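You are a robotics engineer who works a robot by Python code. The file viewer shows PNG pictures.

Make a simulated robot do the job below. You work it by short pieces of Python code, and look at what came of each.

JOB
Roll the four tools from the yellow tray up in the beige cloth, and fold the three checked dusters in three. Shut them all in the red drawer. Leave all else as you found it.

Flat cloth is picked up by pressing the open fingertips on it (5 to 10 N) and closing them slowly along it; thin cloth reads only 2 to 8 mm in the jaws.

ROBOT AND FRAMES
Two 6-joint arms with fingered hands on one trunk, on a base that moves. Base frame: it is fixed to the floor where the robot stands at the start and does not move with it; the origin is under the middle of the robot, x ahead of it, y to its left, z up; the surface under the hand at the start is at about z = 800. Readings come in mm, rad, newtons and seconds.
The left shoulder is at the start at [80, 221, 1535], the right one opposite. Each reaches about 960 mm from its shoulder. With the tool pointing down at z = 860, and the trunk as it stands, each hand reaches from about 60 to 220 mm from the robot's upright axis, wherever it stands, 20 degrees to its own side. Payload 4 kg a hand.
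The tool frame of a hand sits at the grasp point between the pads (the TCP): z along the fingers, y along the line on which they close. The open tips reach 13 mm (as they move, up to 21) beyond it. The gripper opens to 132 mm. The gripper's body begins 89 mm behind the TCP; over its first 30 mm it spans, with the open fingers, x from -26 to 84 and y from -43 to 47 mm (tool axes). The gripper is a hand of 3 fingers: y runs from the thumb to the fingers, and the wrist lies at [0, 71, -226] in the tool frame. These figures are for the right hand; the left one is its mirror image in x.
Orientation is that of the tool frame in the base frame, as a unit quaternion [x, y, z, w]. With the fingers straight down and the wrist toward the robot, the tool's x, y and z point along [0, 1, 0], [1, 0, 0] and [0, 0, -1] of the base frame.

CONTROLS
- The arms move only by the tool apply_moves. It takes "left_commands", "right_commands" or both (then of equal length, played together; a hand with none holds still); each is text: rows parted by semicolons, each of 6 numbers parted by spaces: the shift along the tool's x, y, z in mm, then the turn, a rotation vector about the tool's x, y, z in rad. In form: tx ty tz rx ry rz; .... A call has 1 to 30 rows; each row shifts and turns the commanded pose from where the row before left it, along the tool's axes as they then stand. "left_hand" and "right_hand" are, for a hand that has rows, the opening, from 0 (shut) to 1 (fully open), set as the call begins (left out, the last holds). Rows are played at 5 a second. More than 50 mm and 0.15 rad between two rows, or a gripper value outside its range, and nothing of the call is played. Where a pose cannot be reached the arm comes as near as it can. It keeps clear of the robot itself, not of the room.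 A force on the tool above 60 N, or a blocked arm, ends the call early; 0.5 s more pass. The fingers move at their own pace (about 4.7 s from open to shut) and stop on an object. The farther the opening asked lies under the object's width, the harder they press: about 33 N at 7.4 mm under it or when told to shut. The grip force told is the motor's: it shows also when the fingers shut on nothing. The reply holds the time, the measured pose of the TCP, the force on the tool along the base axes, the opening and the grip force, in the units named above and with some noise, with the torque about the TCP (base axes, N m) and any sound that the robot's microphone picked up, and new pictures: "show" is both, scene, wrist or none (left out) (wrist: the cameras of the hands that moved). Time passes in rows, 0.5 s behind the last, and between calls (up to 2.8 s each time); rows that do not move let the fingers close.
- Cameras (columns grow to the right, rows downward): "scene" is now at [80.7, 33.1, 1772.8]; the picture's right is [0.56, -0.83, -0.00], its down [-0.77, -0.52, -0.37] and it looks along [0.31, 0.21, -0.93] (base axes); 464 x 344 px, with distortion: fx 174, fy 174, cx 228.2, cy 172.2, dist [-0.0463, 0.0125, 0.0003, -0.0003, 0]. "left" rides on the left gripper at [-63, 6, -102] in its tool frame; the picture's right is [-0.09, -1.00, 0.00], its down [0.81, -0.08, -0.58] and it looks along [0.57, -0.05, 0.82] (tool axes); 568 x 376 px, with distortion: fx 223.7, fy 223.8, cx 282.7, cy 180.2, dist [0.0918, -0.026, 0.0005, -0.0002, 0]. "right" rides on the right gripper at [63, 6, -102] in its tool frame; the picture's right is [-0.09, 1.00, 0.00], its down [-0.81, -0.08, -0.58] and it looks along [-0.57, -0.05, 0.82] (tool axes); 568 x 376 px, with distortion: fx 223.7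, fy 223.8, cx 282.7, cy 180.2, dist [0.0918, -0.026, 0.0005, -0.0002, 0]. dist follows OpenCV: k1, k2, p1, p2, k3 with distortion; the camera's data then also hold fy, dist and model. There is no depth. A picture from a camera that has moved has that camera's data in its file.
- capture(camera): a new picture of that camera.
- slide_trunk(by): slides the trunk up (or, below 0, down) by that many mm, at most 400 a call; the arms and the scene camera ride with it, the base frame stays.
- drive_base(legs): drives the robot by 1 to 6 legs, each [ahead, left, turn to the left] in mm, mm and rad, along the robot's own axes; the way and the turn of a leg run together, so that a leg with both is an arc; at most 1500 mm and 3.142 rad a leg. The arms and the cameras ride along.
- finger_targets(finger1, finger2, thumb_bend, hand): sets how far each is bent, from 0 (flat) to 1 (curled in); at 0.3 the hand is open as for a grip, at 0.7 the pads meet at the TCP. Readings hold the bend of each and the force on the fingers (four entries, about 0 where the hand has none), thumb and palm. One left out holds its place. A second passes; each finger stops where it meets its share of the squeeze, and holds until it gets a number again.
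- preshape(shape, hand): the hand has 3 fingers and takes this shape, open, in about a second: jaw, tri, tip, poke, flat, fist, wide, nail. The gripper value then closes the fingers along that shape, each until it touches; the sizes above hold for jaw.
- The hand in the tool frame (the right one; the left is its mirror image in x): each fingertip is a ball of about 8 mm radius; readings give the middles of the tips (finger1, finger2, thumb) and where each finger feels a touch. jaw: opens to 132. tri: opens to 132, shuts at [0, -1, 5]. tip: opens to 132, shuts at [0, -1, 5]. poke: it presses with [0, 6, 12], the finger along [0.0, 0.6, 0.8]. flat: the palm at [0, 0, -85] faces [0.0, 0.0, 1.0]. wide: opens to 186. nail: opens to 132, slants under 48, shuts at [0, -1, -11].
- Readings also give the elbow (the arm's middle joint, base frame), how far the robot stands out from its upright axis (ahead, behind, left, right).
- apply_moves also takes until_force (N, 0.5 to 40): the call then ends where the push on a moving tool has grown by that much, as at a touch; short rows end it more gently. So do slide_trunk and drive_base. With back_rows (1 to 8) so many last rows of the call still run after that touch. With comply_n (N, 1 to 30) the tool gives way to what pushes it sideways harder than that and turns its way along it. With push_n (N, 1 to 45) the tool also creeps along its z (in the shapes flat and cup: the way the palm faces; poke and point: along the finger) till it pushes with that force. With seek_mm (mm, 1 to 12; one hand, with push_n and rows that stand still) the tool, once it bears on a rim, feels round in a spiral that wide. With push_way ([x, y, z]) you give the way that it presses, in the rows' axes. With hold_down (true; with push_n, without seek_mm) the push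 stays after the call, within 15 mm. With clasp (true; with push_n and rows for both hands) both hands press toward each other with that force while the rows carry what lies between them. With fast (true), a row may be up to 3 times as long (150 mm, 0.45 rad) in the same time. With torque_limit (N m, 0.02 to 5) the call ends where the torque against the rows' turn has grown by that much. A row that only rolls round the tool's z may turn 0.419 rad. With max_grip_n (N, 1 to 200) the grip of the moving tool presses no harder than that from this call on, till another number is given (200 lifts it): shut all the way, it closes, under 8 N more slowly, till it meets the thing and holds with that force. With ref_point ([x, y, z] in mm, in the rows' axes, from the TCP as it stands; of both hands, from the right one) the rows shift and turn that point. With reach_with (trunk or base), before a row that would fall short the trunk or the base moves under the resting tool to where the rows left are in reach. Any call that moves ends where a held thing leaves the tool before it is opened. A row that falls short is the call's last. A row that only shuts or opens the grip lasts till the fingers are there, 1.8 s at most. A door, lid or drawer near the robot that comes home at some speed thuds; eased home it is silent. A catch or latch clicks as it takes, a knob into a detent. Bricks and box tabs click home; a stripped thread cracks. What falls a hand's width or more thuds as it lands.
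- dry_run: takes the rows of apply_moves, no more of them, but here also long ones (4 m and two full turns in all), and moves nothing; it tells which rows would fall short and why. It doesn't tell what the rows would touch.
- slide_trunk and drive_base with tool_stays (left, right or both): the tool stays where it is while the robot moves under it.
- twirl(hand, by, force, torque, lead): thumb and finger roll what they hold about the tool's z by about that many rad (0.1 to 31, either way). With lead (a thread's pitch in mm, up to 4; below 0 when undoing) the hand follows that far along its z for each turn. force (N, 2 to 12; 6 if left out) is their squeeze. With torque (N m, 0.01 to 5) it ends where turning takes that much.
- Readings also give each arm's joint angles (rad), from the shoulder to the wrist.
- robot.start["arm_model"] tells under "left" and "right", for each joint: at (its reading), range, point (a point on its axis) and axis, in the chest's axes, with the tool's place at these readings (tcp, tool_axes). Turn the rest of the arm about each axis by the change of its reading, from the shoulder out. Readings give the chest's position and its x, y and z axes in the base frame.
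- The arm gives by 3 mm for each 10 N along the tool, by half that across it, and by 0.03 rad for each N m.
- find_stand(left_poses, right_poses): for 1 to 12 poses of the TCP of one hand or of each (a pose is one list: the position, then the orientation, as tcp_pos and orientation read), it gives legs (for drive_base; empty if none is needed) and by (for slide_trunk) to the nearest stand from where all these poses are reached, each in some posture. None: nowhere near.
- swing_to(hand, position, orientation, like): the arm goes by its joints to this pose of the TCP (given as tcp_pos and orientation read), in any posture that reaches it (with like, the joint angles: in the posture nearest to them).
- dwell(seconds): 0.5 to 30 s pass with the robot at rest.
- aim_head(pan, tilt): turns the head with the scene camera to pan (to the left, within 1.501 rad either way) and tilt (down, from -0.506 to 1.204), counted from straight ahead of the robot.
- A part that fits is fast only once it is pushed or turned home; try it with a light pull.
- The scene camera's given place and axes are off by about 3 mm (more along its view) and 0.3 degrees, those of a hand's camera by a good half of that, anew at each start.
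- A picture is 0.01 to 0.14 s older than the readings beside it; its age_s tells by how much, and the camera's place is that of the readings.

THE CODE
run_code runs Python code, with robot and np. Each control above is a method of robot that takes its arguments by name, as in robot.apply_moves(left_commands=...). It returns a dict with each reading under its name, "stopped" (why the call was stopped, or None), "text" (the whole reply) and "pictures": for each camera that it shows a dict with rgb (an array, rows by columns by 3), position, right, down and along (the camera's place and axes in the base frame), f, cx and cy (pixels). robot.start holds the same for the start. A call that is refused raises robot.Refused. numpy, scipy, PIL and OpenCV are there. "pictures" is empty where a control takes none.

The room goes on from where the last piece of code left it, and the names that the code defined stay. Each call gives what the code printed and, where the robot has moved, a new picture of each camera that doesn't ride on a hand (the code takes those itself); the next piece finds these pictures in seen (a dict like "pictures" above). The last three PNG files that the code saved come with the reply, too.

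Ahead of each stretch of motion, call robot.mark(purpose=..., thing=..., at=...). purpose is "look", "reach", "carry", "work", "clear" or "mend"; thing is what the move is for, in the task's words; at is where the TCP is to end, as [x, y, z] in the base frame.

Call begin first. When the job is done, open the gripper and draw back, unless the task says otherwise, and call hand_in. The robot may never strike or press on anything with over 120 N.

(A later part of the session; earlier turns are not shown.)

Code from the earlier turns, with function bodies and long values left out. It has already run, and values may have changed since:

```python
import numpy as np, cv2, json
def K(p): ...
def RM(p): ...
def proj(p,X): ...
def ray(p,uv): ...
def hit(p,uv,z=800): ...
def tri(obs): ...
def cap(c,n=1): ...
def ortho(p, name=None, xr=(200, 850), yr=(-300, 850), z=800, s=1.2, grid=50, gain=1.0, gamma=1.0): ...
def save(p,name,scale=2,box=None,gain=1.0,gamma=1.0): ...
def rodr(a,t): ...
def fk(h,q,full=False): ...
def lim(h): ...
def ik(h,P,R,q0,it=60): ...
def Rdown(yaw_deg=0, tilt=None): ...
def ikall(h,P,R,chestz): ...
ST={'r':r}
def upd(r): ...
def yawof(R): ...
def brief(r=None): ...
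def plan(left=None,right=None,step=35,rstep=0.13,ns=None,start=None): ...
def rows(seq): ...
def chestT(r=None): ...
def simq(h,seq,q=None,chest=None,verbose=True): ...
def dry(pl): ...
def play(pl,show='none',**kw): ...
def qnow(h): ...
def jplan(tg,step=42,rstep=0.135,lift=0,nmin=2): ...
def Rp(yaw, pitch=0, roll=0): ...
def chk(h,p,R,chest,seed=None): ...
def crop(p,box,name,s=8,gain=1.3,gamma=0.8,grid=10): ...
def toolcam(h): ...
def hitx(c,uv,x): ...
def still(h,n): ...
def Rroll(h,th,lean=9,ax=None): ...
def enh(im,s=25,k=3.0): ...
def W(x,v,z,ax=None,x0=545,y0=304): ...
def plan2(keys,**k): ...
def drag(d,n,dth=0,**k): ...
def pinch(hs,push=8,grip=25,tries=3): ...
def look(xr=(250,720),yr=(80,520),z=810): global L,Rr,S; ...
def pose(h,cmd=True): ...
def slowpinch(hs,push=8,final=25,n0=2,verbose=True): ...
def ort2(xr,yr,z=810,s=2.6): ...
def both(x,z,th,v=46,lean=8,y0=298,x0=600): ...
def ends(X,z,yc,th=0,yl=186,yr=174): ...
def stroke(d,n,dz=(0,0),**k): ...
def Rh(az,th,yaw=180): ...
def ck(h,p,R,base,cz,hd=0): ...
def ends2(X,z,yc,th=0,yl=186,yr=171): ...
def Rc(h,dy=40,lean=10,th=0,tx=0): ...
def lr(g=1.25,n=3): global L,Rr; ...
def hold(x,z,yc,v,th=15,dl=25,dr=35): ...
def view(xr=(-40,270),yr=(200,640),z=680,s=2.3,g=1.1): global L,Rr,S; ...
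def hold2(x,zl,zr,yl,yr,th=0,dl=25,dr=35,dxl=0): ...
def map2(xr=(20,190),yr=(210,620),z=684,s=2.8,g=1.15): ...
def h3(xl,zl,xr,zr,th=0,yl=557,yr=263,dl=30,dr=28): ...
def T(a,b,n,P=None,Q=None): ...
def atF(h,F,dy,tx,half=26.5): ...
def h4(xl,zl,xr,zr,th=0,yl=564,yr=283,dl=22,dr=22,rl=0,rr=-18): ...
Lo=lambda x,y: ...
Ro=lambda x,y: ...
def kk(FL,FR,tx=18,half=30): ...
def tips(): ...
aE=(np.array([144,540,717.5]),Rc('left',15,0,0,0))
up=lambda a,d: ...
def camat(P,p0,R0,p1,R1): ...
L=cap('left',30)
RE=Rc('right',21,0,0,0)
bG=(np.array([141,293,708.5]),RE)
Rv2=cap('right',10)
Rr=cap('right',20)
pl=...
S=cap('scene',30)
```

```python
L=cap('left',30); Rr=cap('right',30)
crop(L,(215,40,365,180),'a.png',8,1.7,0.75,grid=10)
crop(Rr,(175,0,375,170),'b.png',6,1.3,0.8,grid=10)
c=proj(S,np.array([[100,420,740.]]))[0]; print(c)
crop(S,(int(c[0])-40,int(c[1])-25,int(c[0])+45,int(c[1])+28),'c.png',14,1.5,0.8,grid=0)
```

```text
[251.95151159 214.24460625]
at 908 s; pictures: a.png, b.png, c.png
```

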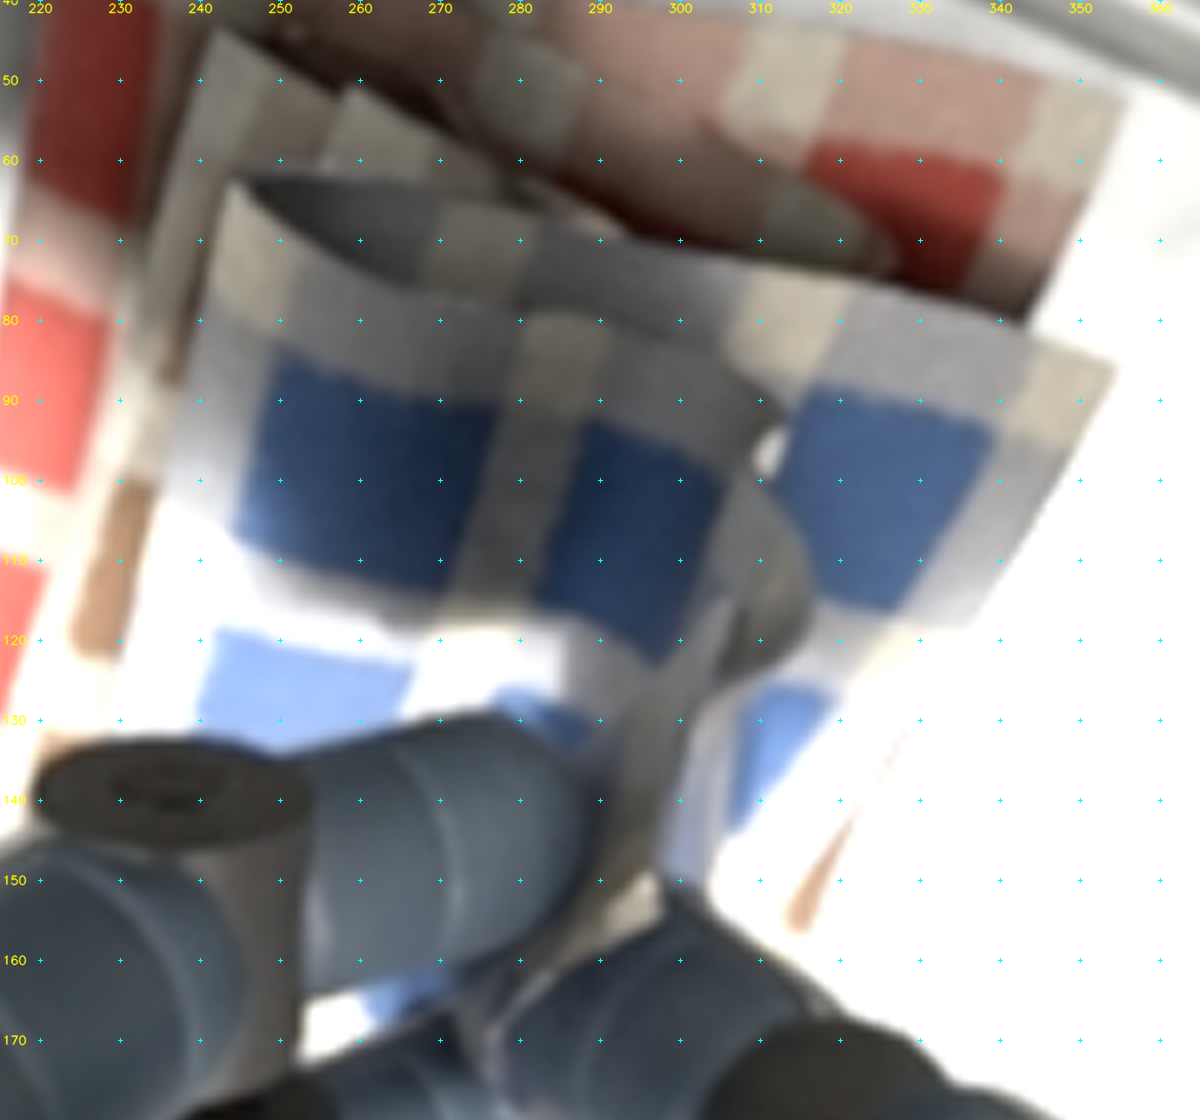

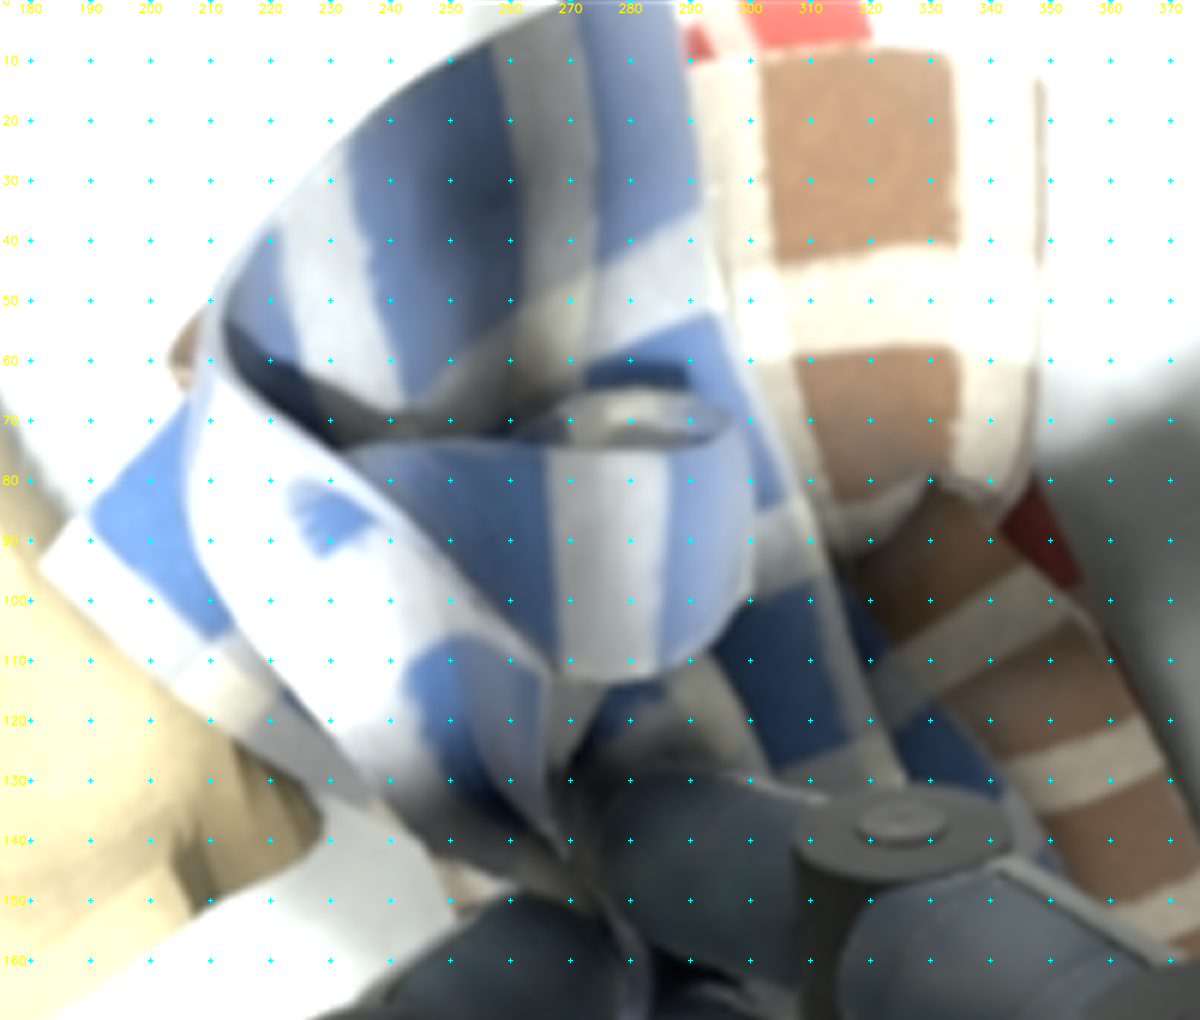

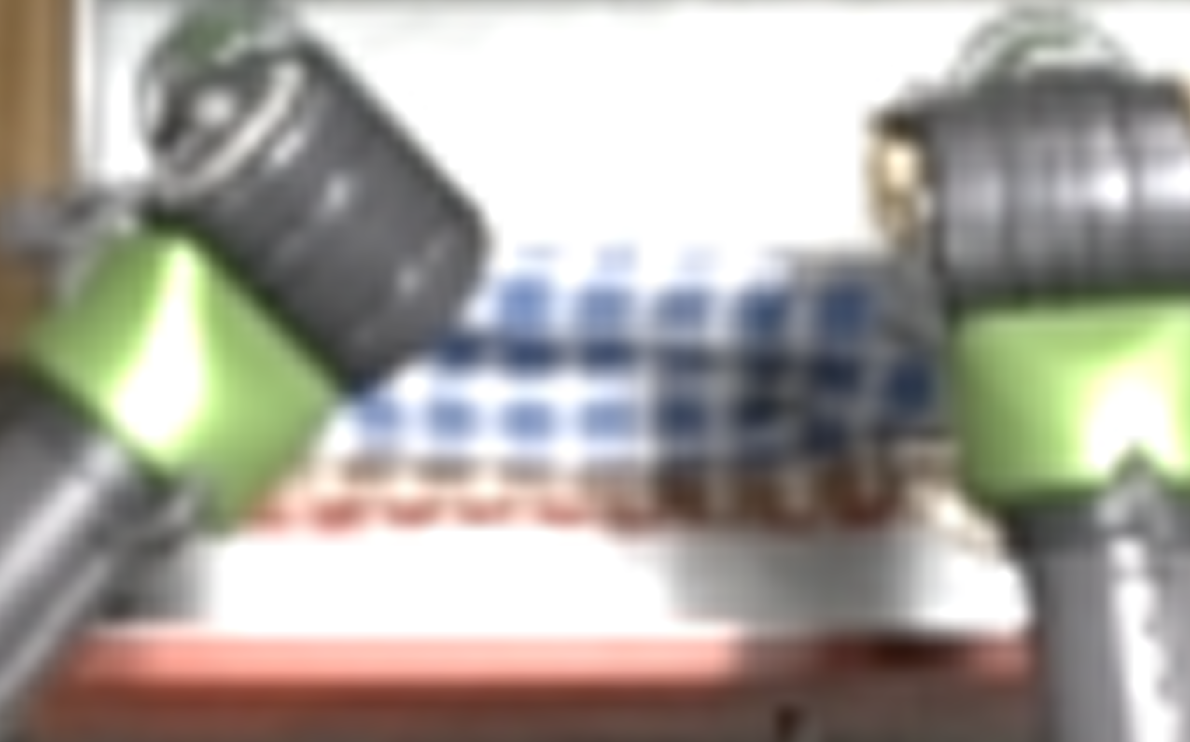

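```python
RLq=Rc('left',15,0,0,0); RRq=Rc('right',27,0,0,0)
Lw=[(np.array([56,543,768.]),RLq),(np.array([64,543,738.]),RLq),(np.array([92,543,720.]),RLq)]
Rw=[(np.array([56,290,768.]),RRq),(np.array([64,290,738.]),RRq),(np.array([98,290,720.]),Rc('right',23,0,0,0))]
pl=plan(left=Lw,right=Rw,step=[15,9,8]); dry(pl)
robot.mark(purpose='mend',thing='blue checked duster (re-lay its top third with the hem out)',at=[125,543,712])
r=play(pl); brief(); tips()
L=cap('left',20); Rr=cap('right',20)
crop(L,(150,30,365,200),'a.png',6,1.5,0.75,grid=10)
crop(Rr,(190,0,420,180),'b.png',5,1.2,0.8,grid=10)
S=cap('scene',30); ortho(S,'o2.png',xr=(-20,270),yr=(190,630),z=708,s=2.4,grid=20,gain=1.2,gamma=0.9)
```

```text
every row is in reach
left fingertips at the last pose, as now bent (base frame): [[82.0, 554.0, 714.0], [90.0, 531.0, 713.0], [97.0, 545.0, 715.0]]
right fingertips at the last pose, as now bent (base frame): [[87.0, 281.0, 713.0], [97.0, 303.0, 713.0], [106.0, 286.0, 714.0]]
t 911.0 stopped None base [-307.8, 543.9, 0.004] chest z 1381.4
  left [91.5, 543.3, 720.0] yaw -164.8 z [-0.  0. -1.] F [-0.7, -1.0, 1.0] open 0.0 grip 25.2 ff [0.0, 0.0, 0.0, 0.0, 0.1, 0.0] q [-0.77 -0.08  1.59 -0.64 -1.19 -1.96]
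  right [98.1, 289.6, 719.7] yaw 156.7 z [-0.01  0.   -1.  ] F [-0.7, 2.0, 1.1] open 0.0 grip 25.0 ff [0.0, 0.1, 0.1, 0.1, 0.0, 0.0] q [ 0.03 -0.3   1.79 -0.32 -0.86 -2.63]
  >> left joints allow a turn about the tool's z of: [0.698, -1.396]
  >> right joints allow a turn about the tool's z of: [1.92, -0.175]
  >> stops so far: 1
left [[83.1, 552.9, 714.3], [90.1, 530.3, 713.2], [97.5, 544.8, 715.1]]
right [[87.9, 280.9, 713.2], [96.8, 303.2, 712.9], [105.9, 285.7, 714.0]]
at 911 s; pictures: scene, a.png, b.png, o2.png
```

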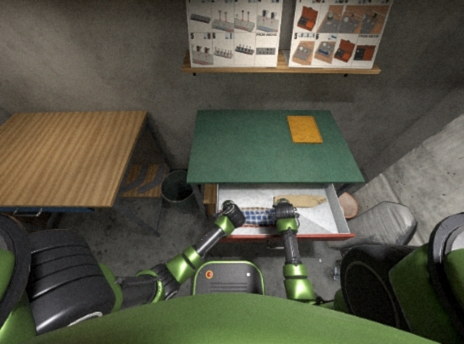

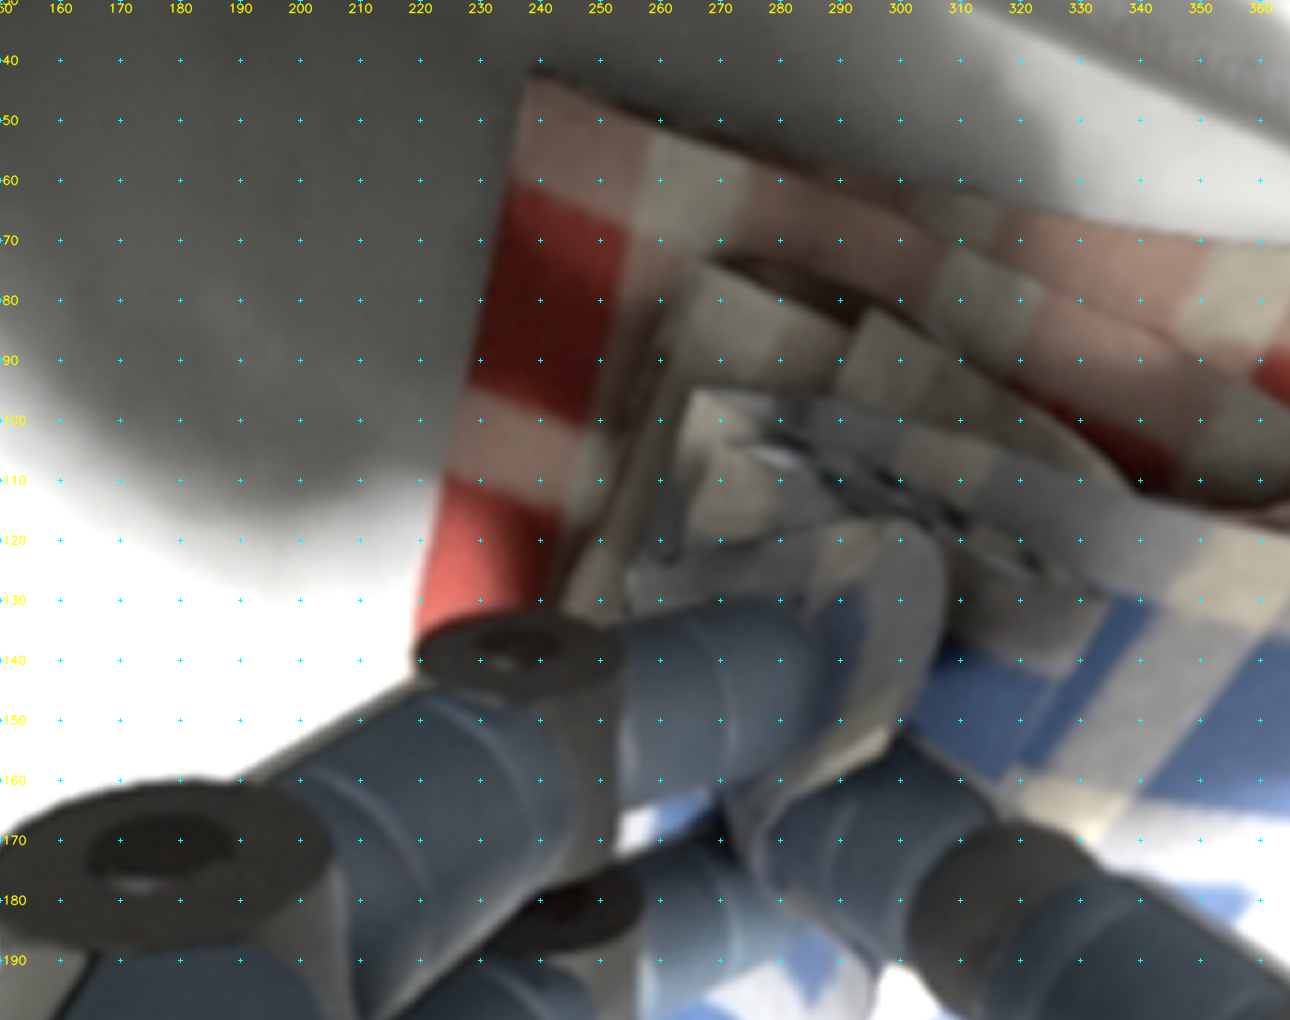

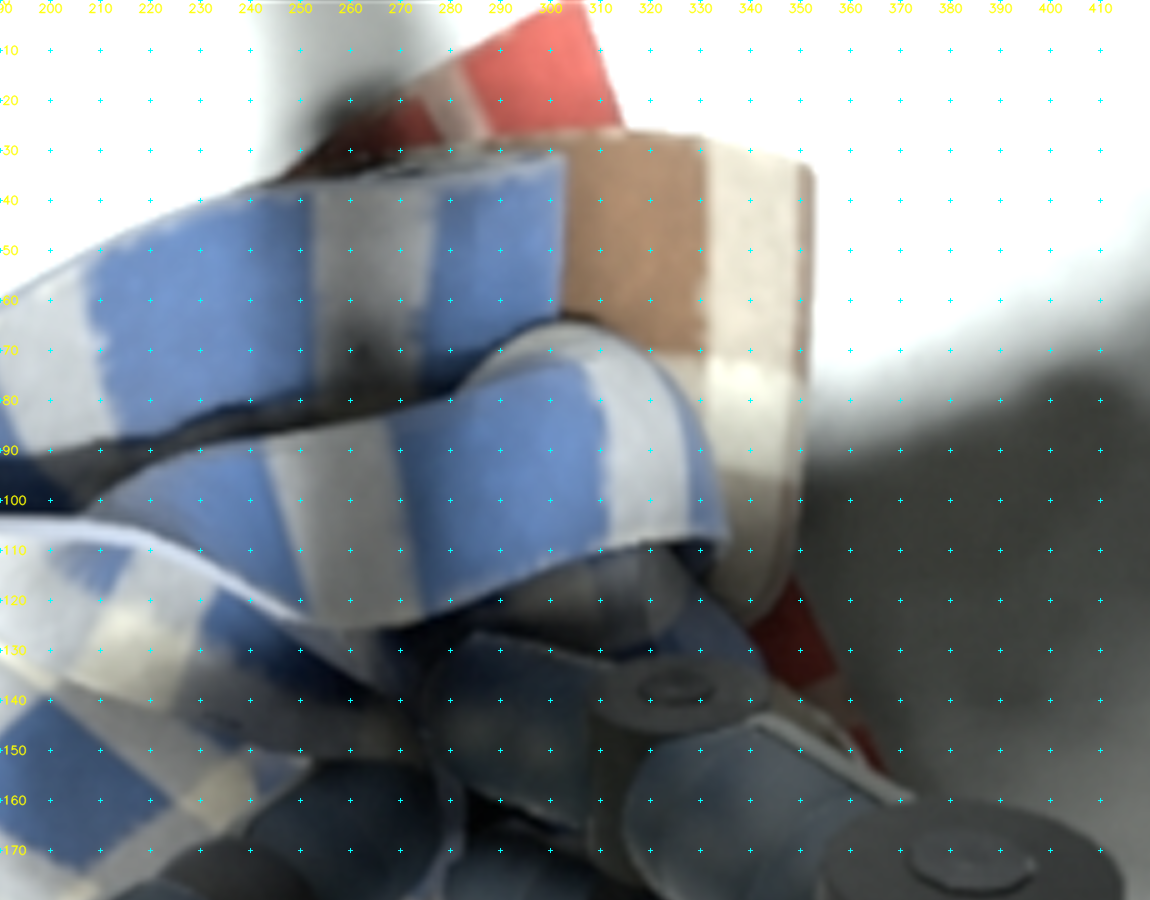

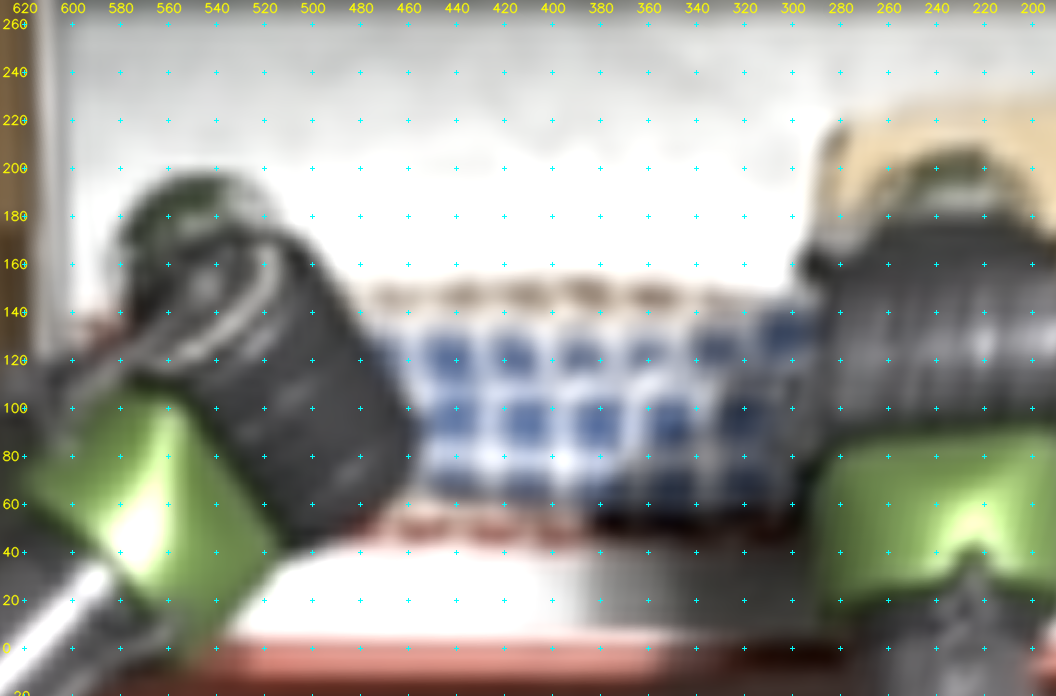

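```python
RRq=Rc('right',21,0,0,0)
Lw=[(np.array([128,543,755.]),RLq),(np.array([156,543,782.]),RLq),(np.array([146,543,750.]),RLq),(np.array([166,543,730.]),RLq),(np.array([182,543,711.]),RLq)]
Rw=[(np.array([126,291,750.]),RRq),(np.array([142,291,770.]),RRq),(np.array([130,291,752.]),RRq),(np.array([150,291,733.]),RRq),(np.array([166,291,714.]),RRq)]
pl=plan(left=Lw,right=Rw,step=[14,14,11,9,9]); dry(pl)
robot.mark(purpose='mend',thing='blue checked duster (pull the pleat out, land at the far fold)',at=[182,543,711])
r=play(pl); brief(); tips()
L=cap('left',20); Rr=cap('right',20)
crop(L,(90,0,365,220),'a.png',4,1.4,0.75,grid=10)
crop(Rr,(190,0,480,220),'b.png',4,1.2,0.8,grid=10)
S=cap('scene',30); ortho(S,'o2.png',xr=(-20,270),yr=(190,630),z=704,s=2.4,grid=20,gain=1.2,gamma=0.9)
```

```text
every row is in reach
left fingertips at the last pose, as now bent (base frame): [[173.0, 553.0, 706.0], [180.0, 530.0, 705.0], [188.0, 545.0, 707.0]]
right fingertips at the last pose, as now bent (base frame): [[156.0, 282.0, 708.0], [164.0, 304.0, 708.0], [174.0, 288.0, 709.0]]
t 915.5 stopped None base [-307.8, 543.9, 0.004] chest z 1381.4
  left [182.1, 542.8, 711.6] yaw -165.2 z [-0.  0. -1.] F [-0.9, -0.6, 0.7] open 0.0 grip 25.0 ff [0.1, 0.0, 0.0, 0.0, 0.0, 0.0] q [-0.62  0.12  1.34 -0.61 -1.05 -2.07]
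  right [165.9, 291.2, 715.0] yaw 158.9 z [ 0.  0. -1.] F [-0.4, 1.2, 1.2] open 0.0 grip 25.2 ff [0.1, 0.0, 0.1, 0.1, 0.0, 0.0] q [ 0.02 -0.13  1.63 -0.29 -0.84 -2.68]
  >> left joints allow a turn about the tool's z of: [0.524, -5.411]
  >> right joints allow a turn about the tool's z of: [2.094, -0.175]
  >> stops so far: 1
left [[173.7, 552.5, 705.9], [181.1, 530.2, 705.2], [188.1, 544.3, 706.7]]
right [[156.1, 282.1, 708.5], [164.2, 304.7, 708.2], [173.9, 287.6, 709.3]]
at 916 s; pictures: scene, a.png, b.png, o2.png
```

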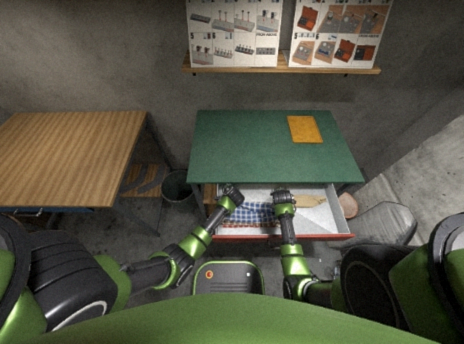

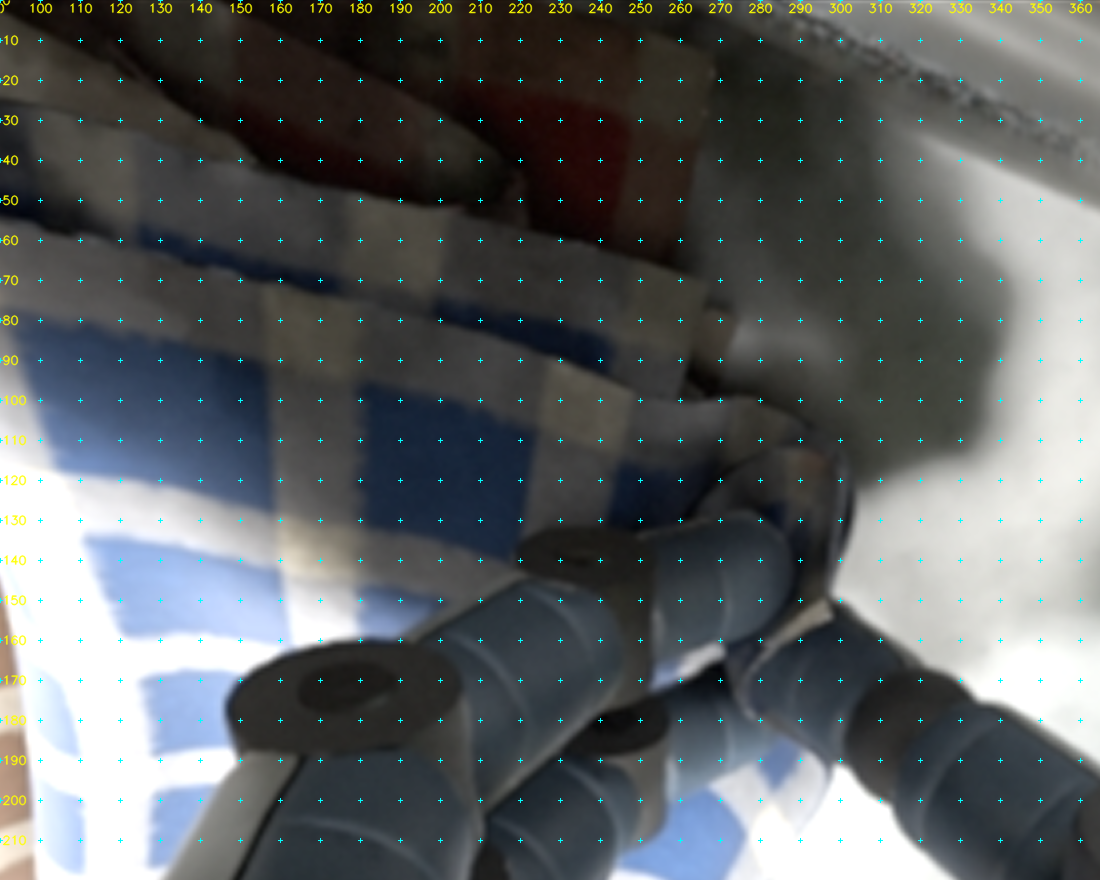

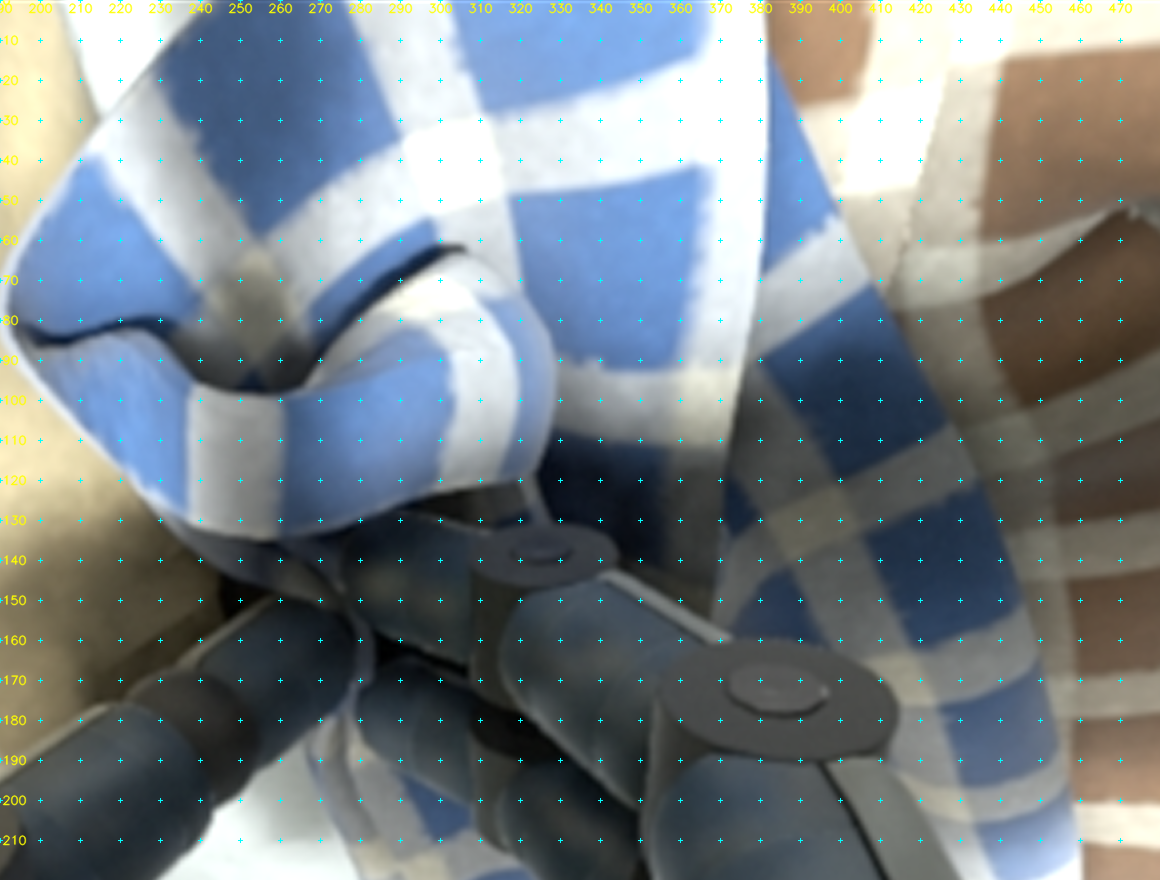

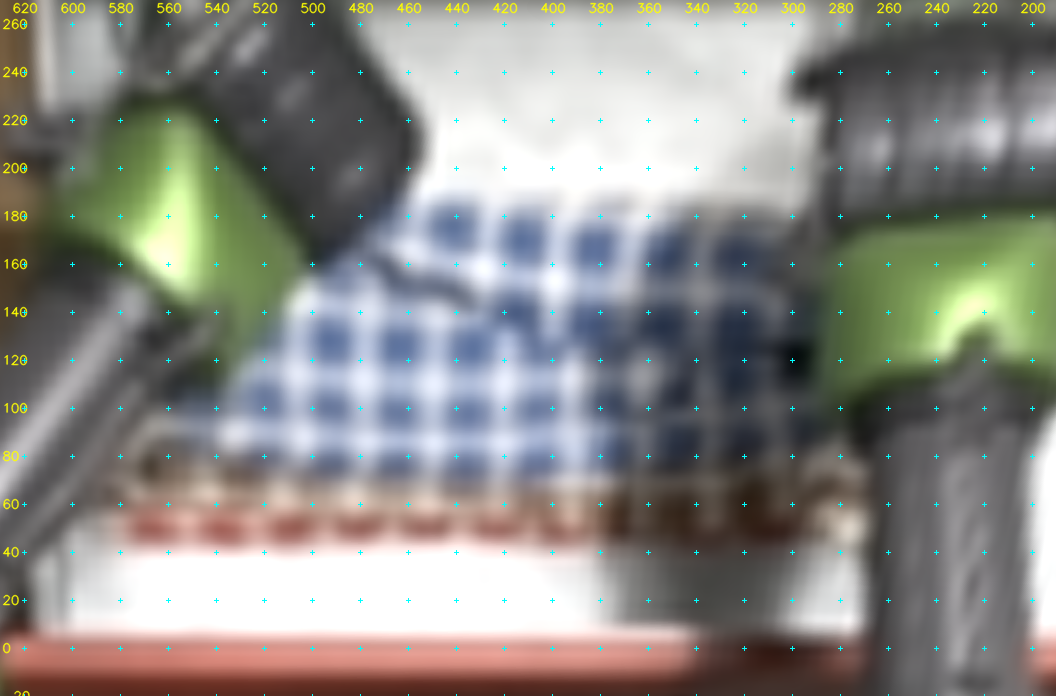

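```python
Lw=[(np.array([170,540,742.]),RLq),(np.array([126,538,750.]),RLq),(np.array([140,540,730.]),RLq),(np.array([160,542,712.]),RLq)]
pl=plan(left=Lw,step=[12,14,9,9]); dry(pl)
robot.mark(purpose='mend',thing='blue checked duster (land the left hem on the flat part)',at=[160,542,712])
r=play(pl); brief(); tips()
L=cap('left',20); Rr=cap('right',20)
crop(L,(120,20,365,220),'a.png',5,1.9,0.7,grid=10)
crop(Rr,(190,0,520,330),'b.png',3,1.2,0.8,grid=20)
S=cap('scene',30); ortho(S,'o2.png',xr=(-20,270),yr=(190,630),z=704,s=2.4,grid=20,gain=1.2,gamma=0.9)
```

```text
every row is in reach
left fingertips at the last pose, as now bent (base frame): [[151.0, 552.0, 706.0], [159.0, 530.0, 705.0], [166.0, 544.0, 707.0]]
t 919.0 stopped None base [-307.8, 543.9, 0.004] chest z 1381.4
  left [160.0, 542.2, 711.5] yaw -165.2 z [-0.  0. -1.] F [-0.8, -0.1, 1.1] open 0.0 grip 25.4 ff [0.0, 0.0, 0.0, 0.0, 0.1, 0.1] q [-0.65  0.07  1.4  -0.61 -1.08 -2.05]
  right [165.9, 291.1, 714.9] yaw 158.9 z [ 0.  0. -1.] F [-0.9, 0.7, 1.2] open 0.0 grip 25.1 ff [0.0, 0.1, 0.0, 0.1, 0.1, 0.0] q [ 0.02 -0.13  1.63 -0.29 -0.84 -2.68]
  >> left joints allow a turn about the tool's z of: [0.698, -5.411]
  >> stops so far: 1
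left [[151.6, 551.9, 705.9], [159.0, 529.6, 705.1], [166.0, 543.7, 706.6]]
right [[156.1, 282.0, 708.4], [164.2, 304.6, 708.1], [173.9, 287.5, 709.2]]
at 919 s; pictures: scene, a.png, b.png, o2.png
```

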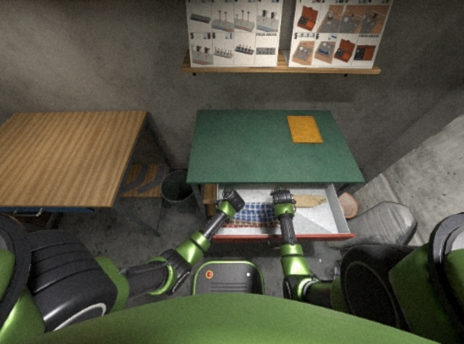

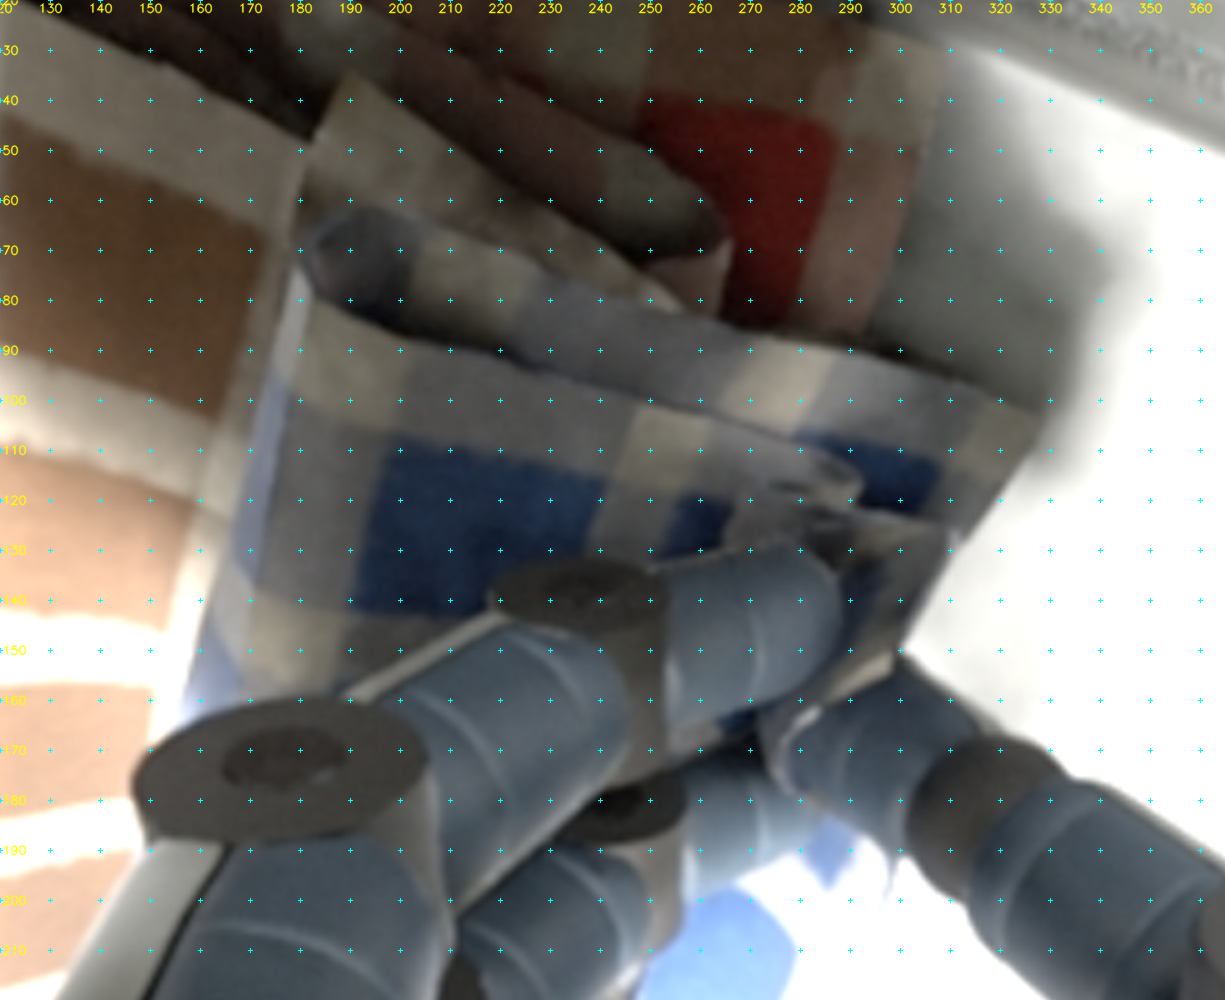

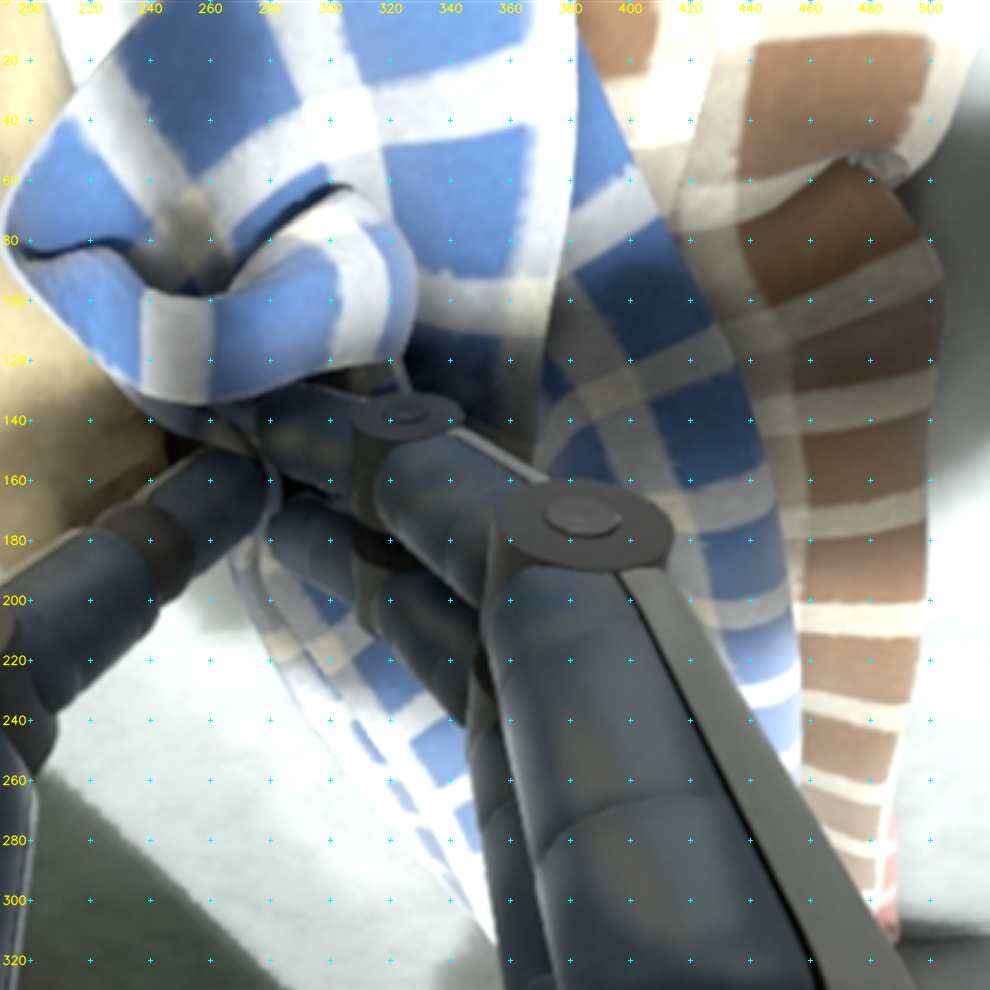

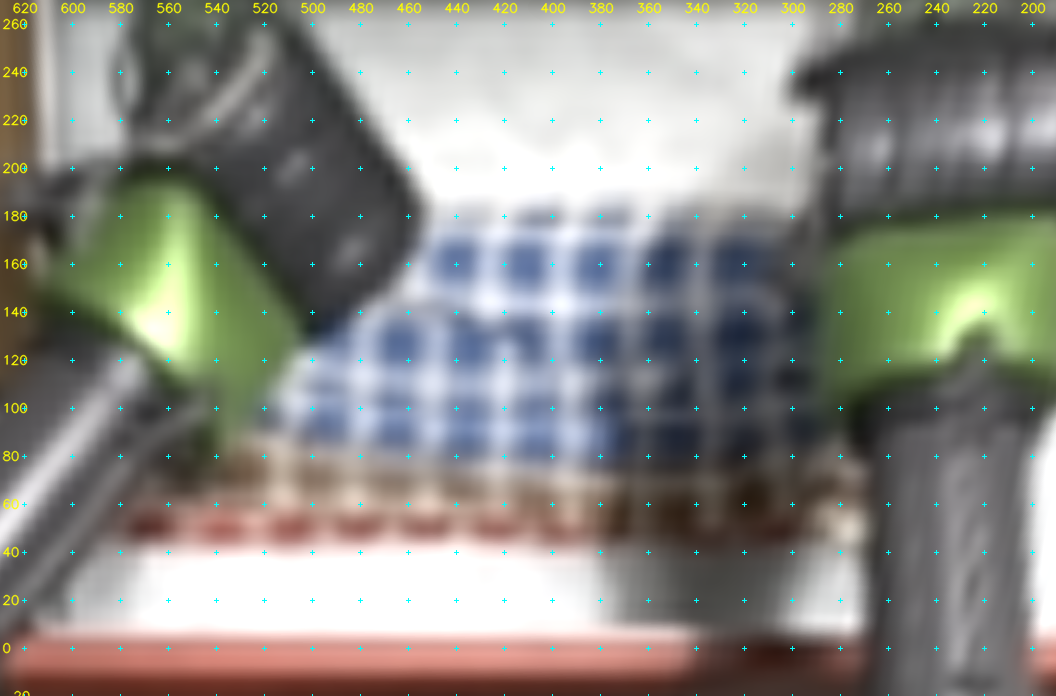

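```python
L=cap('left',60)
ortho(L,'o.png',xr=(30,210),yr=(430,615),z=699,s=6,grid=20,gain=2.3,gamma=0.75)
crop(L,(230,85,330,175),'a.png',11,3.0,0.8,grid=10)
crop(L,(0,0,300,300),'b.png',4,1.7,0.7,grid=20)
```

```text
at 919 s; pictures: o.png, a.png, b.png
```

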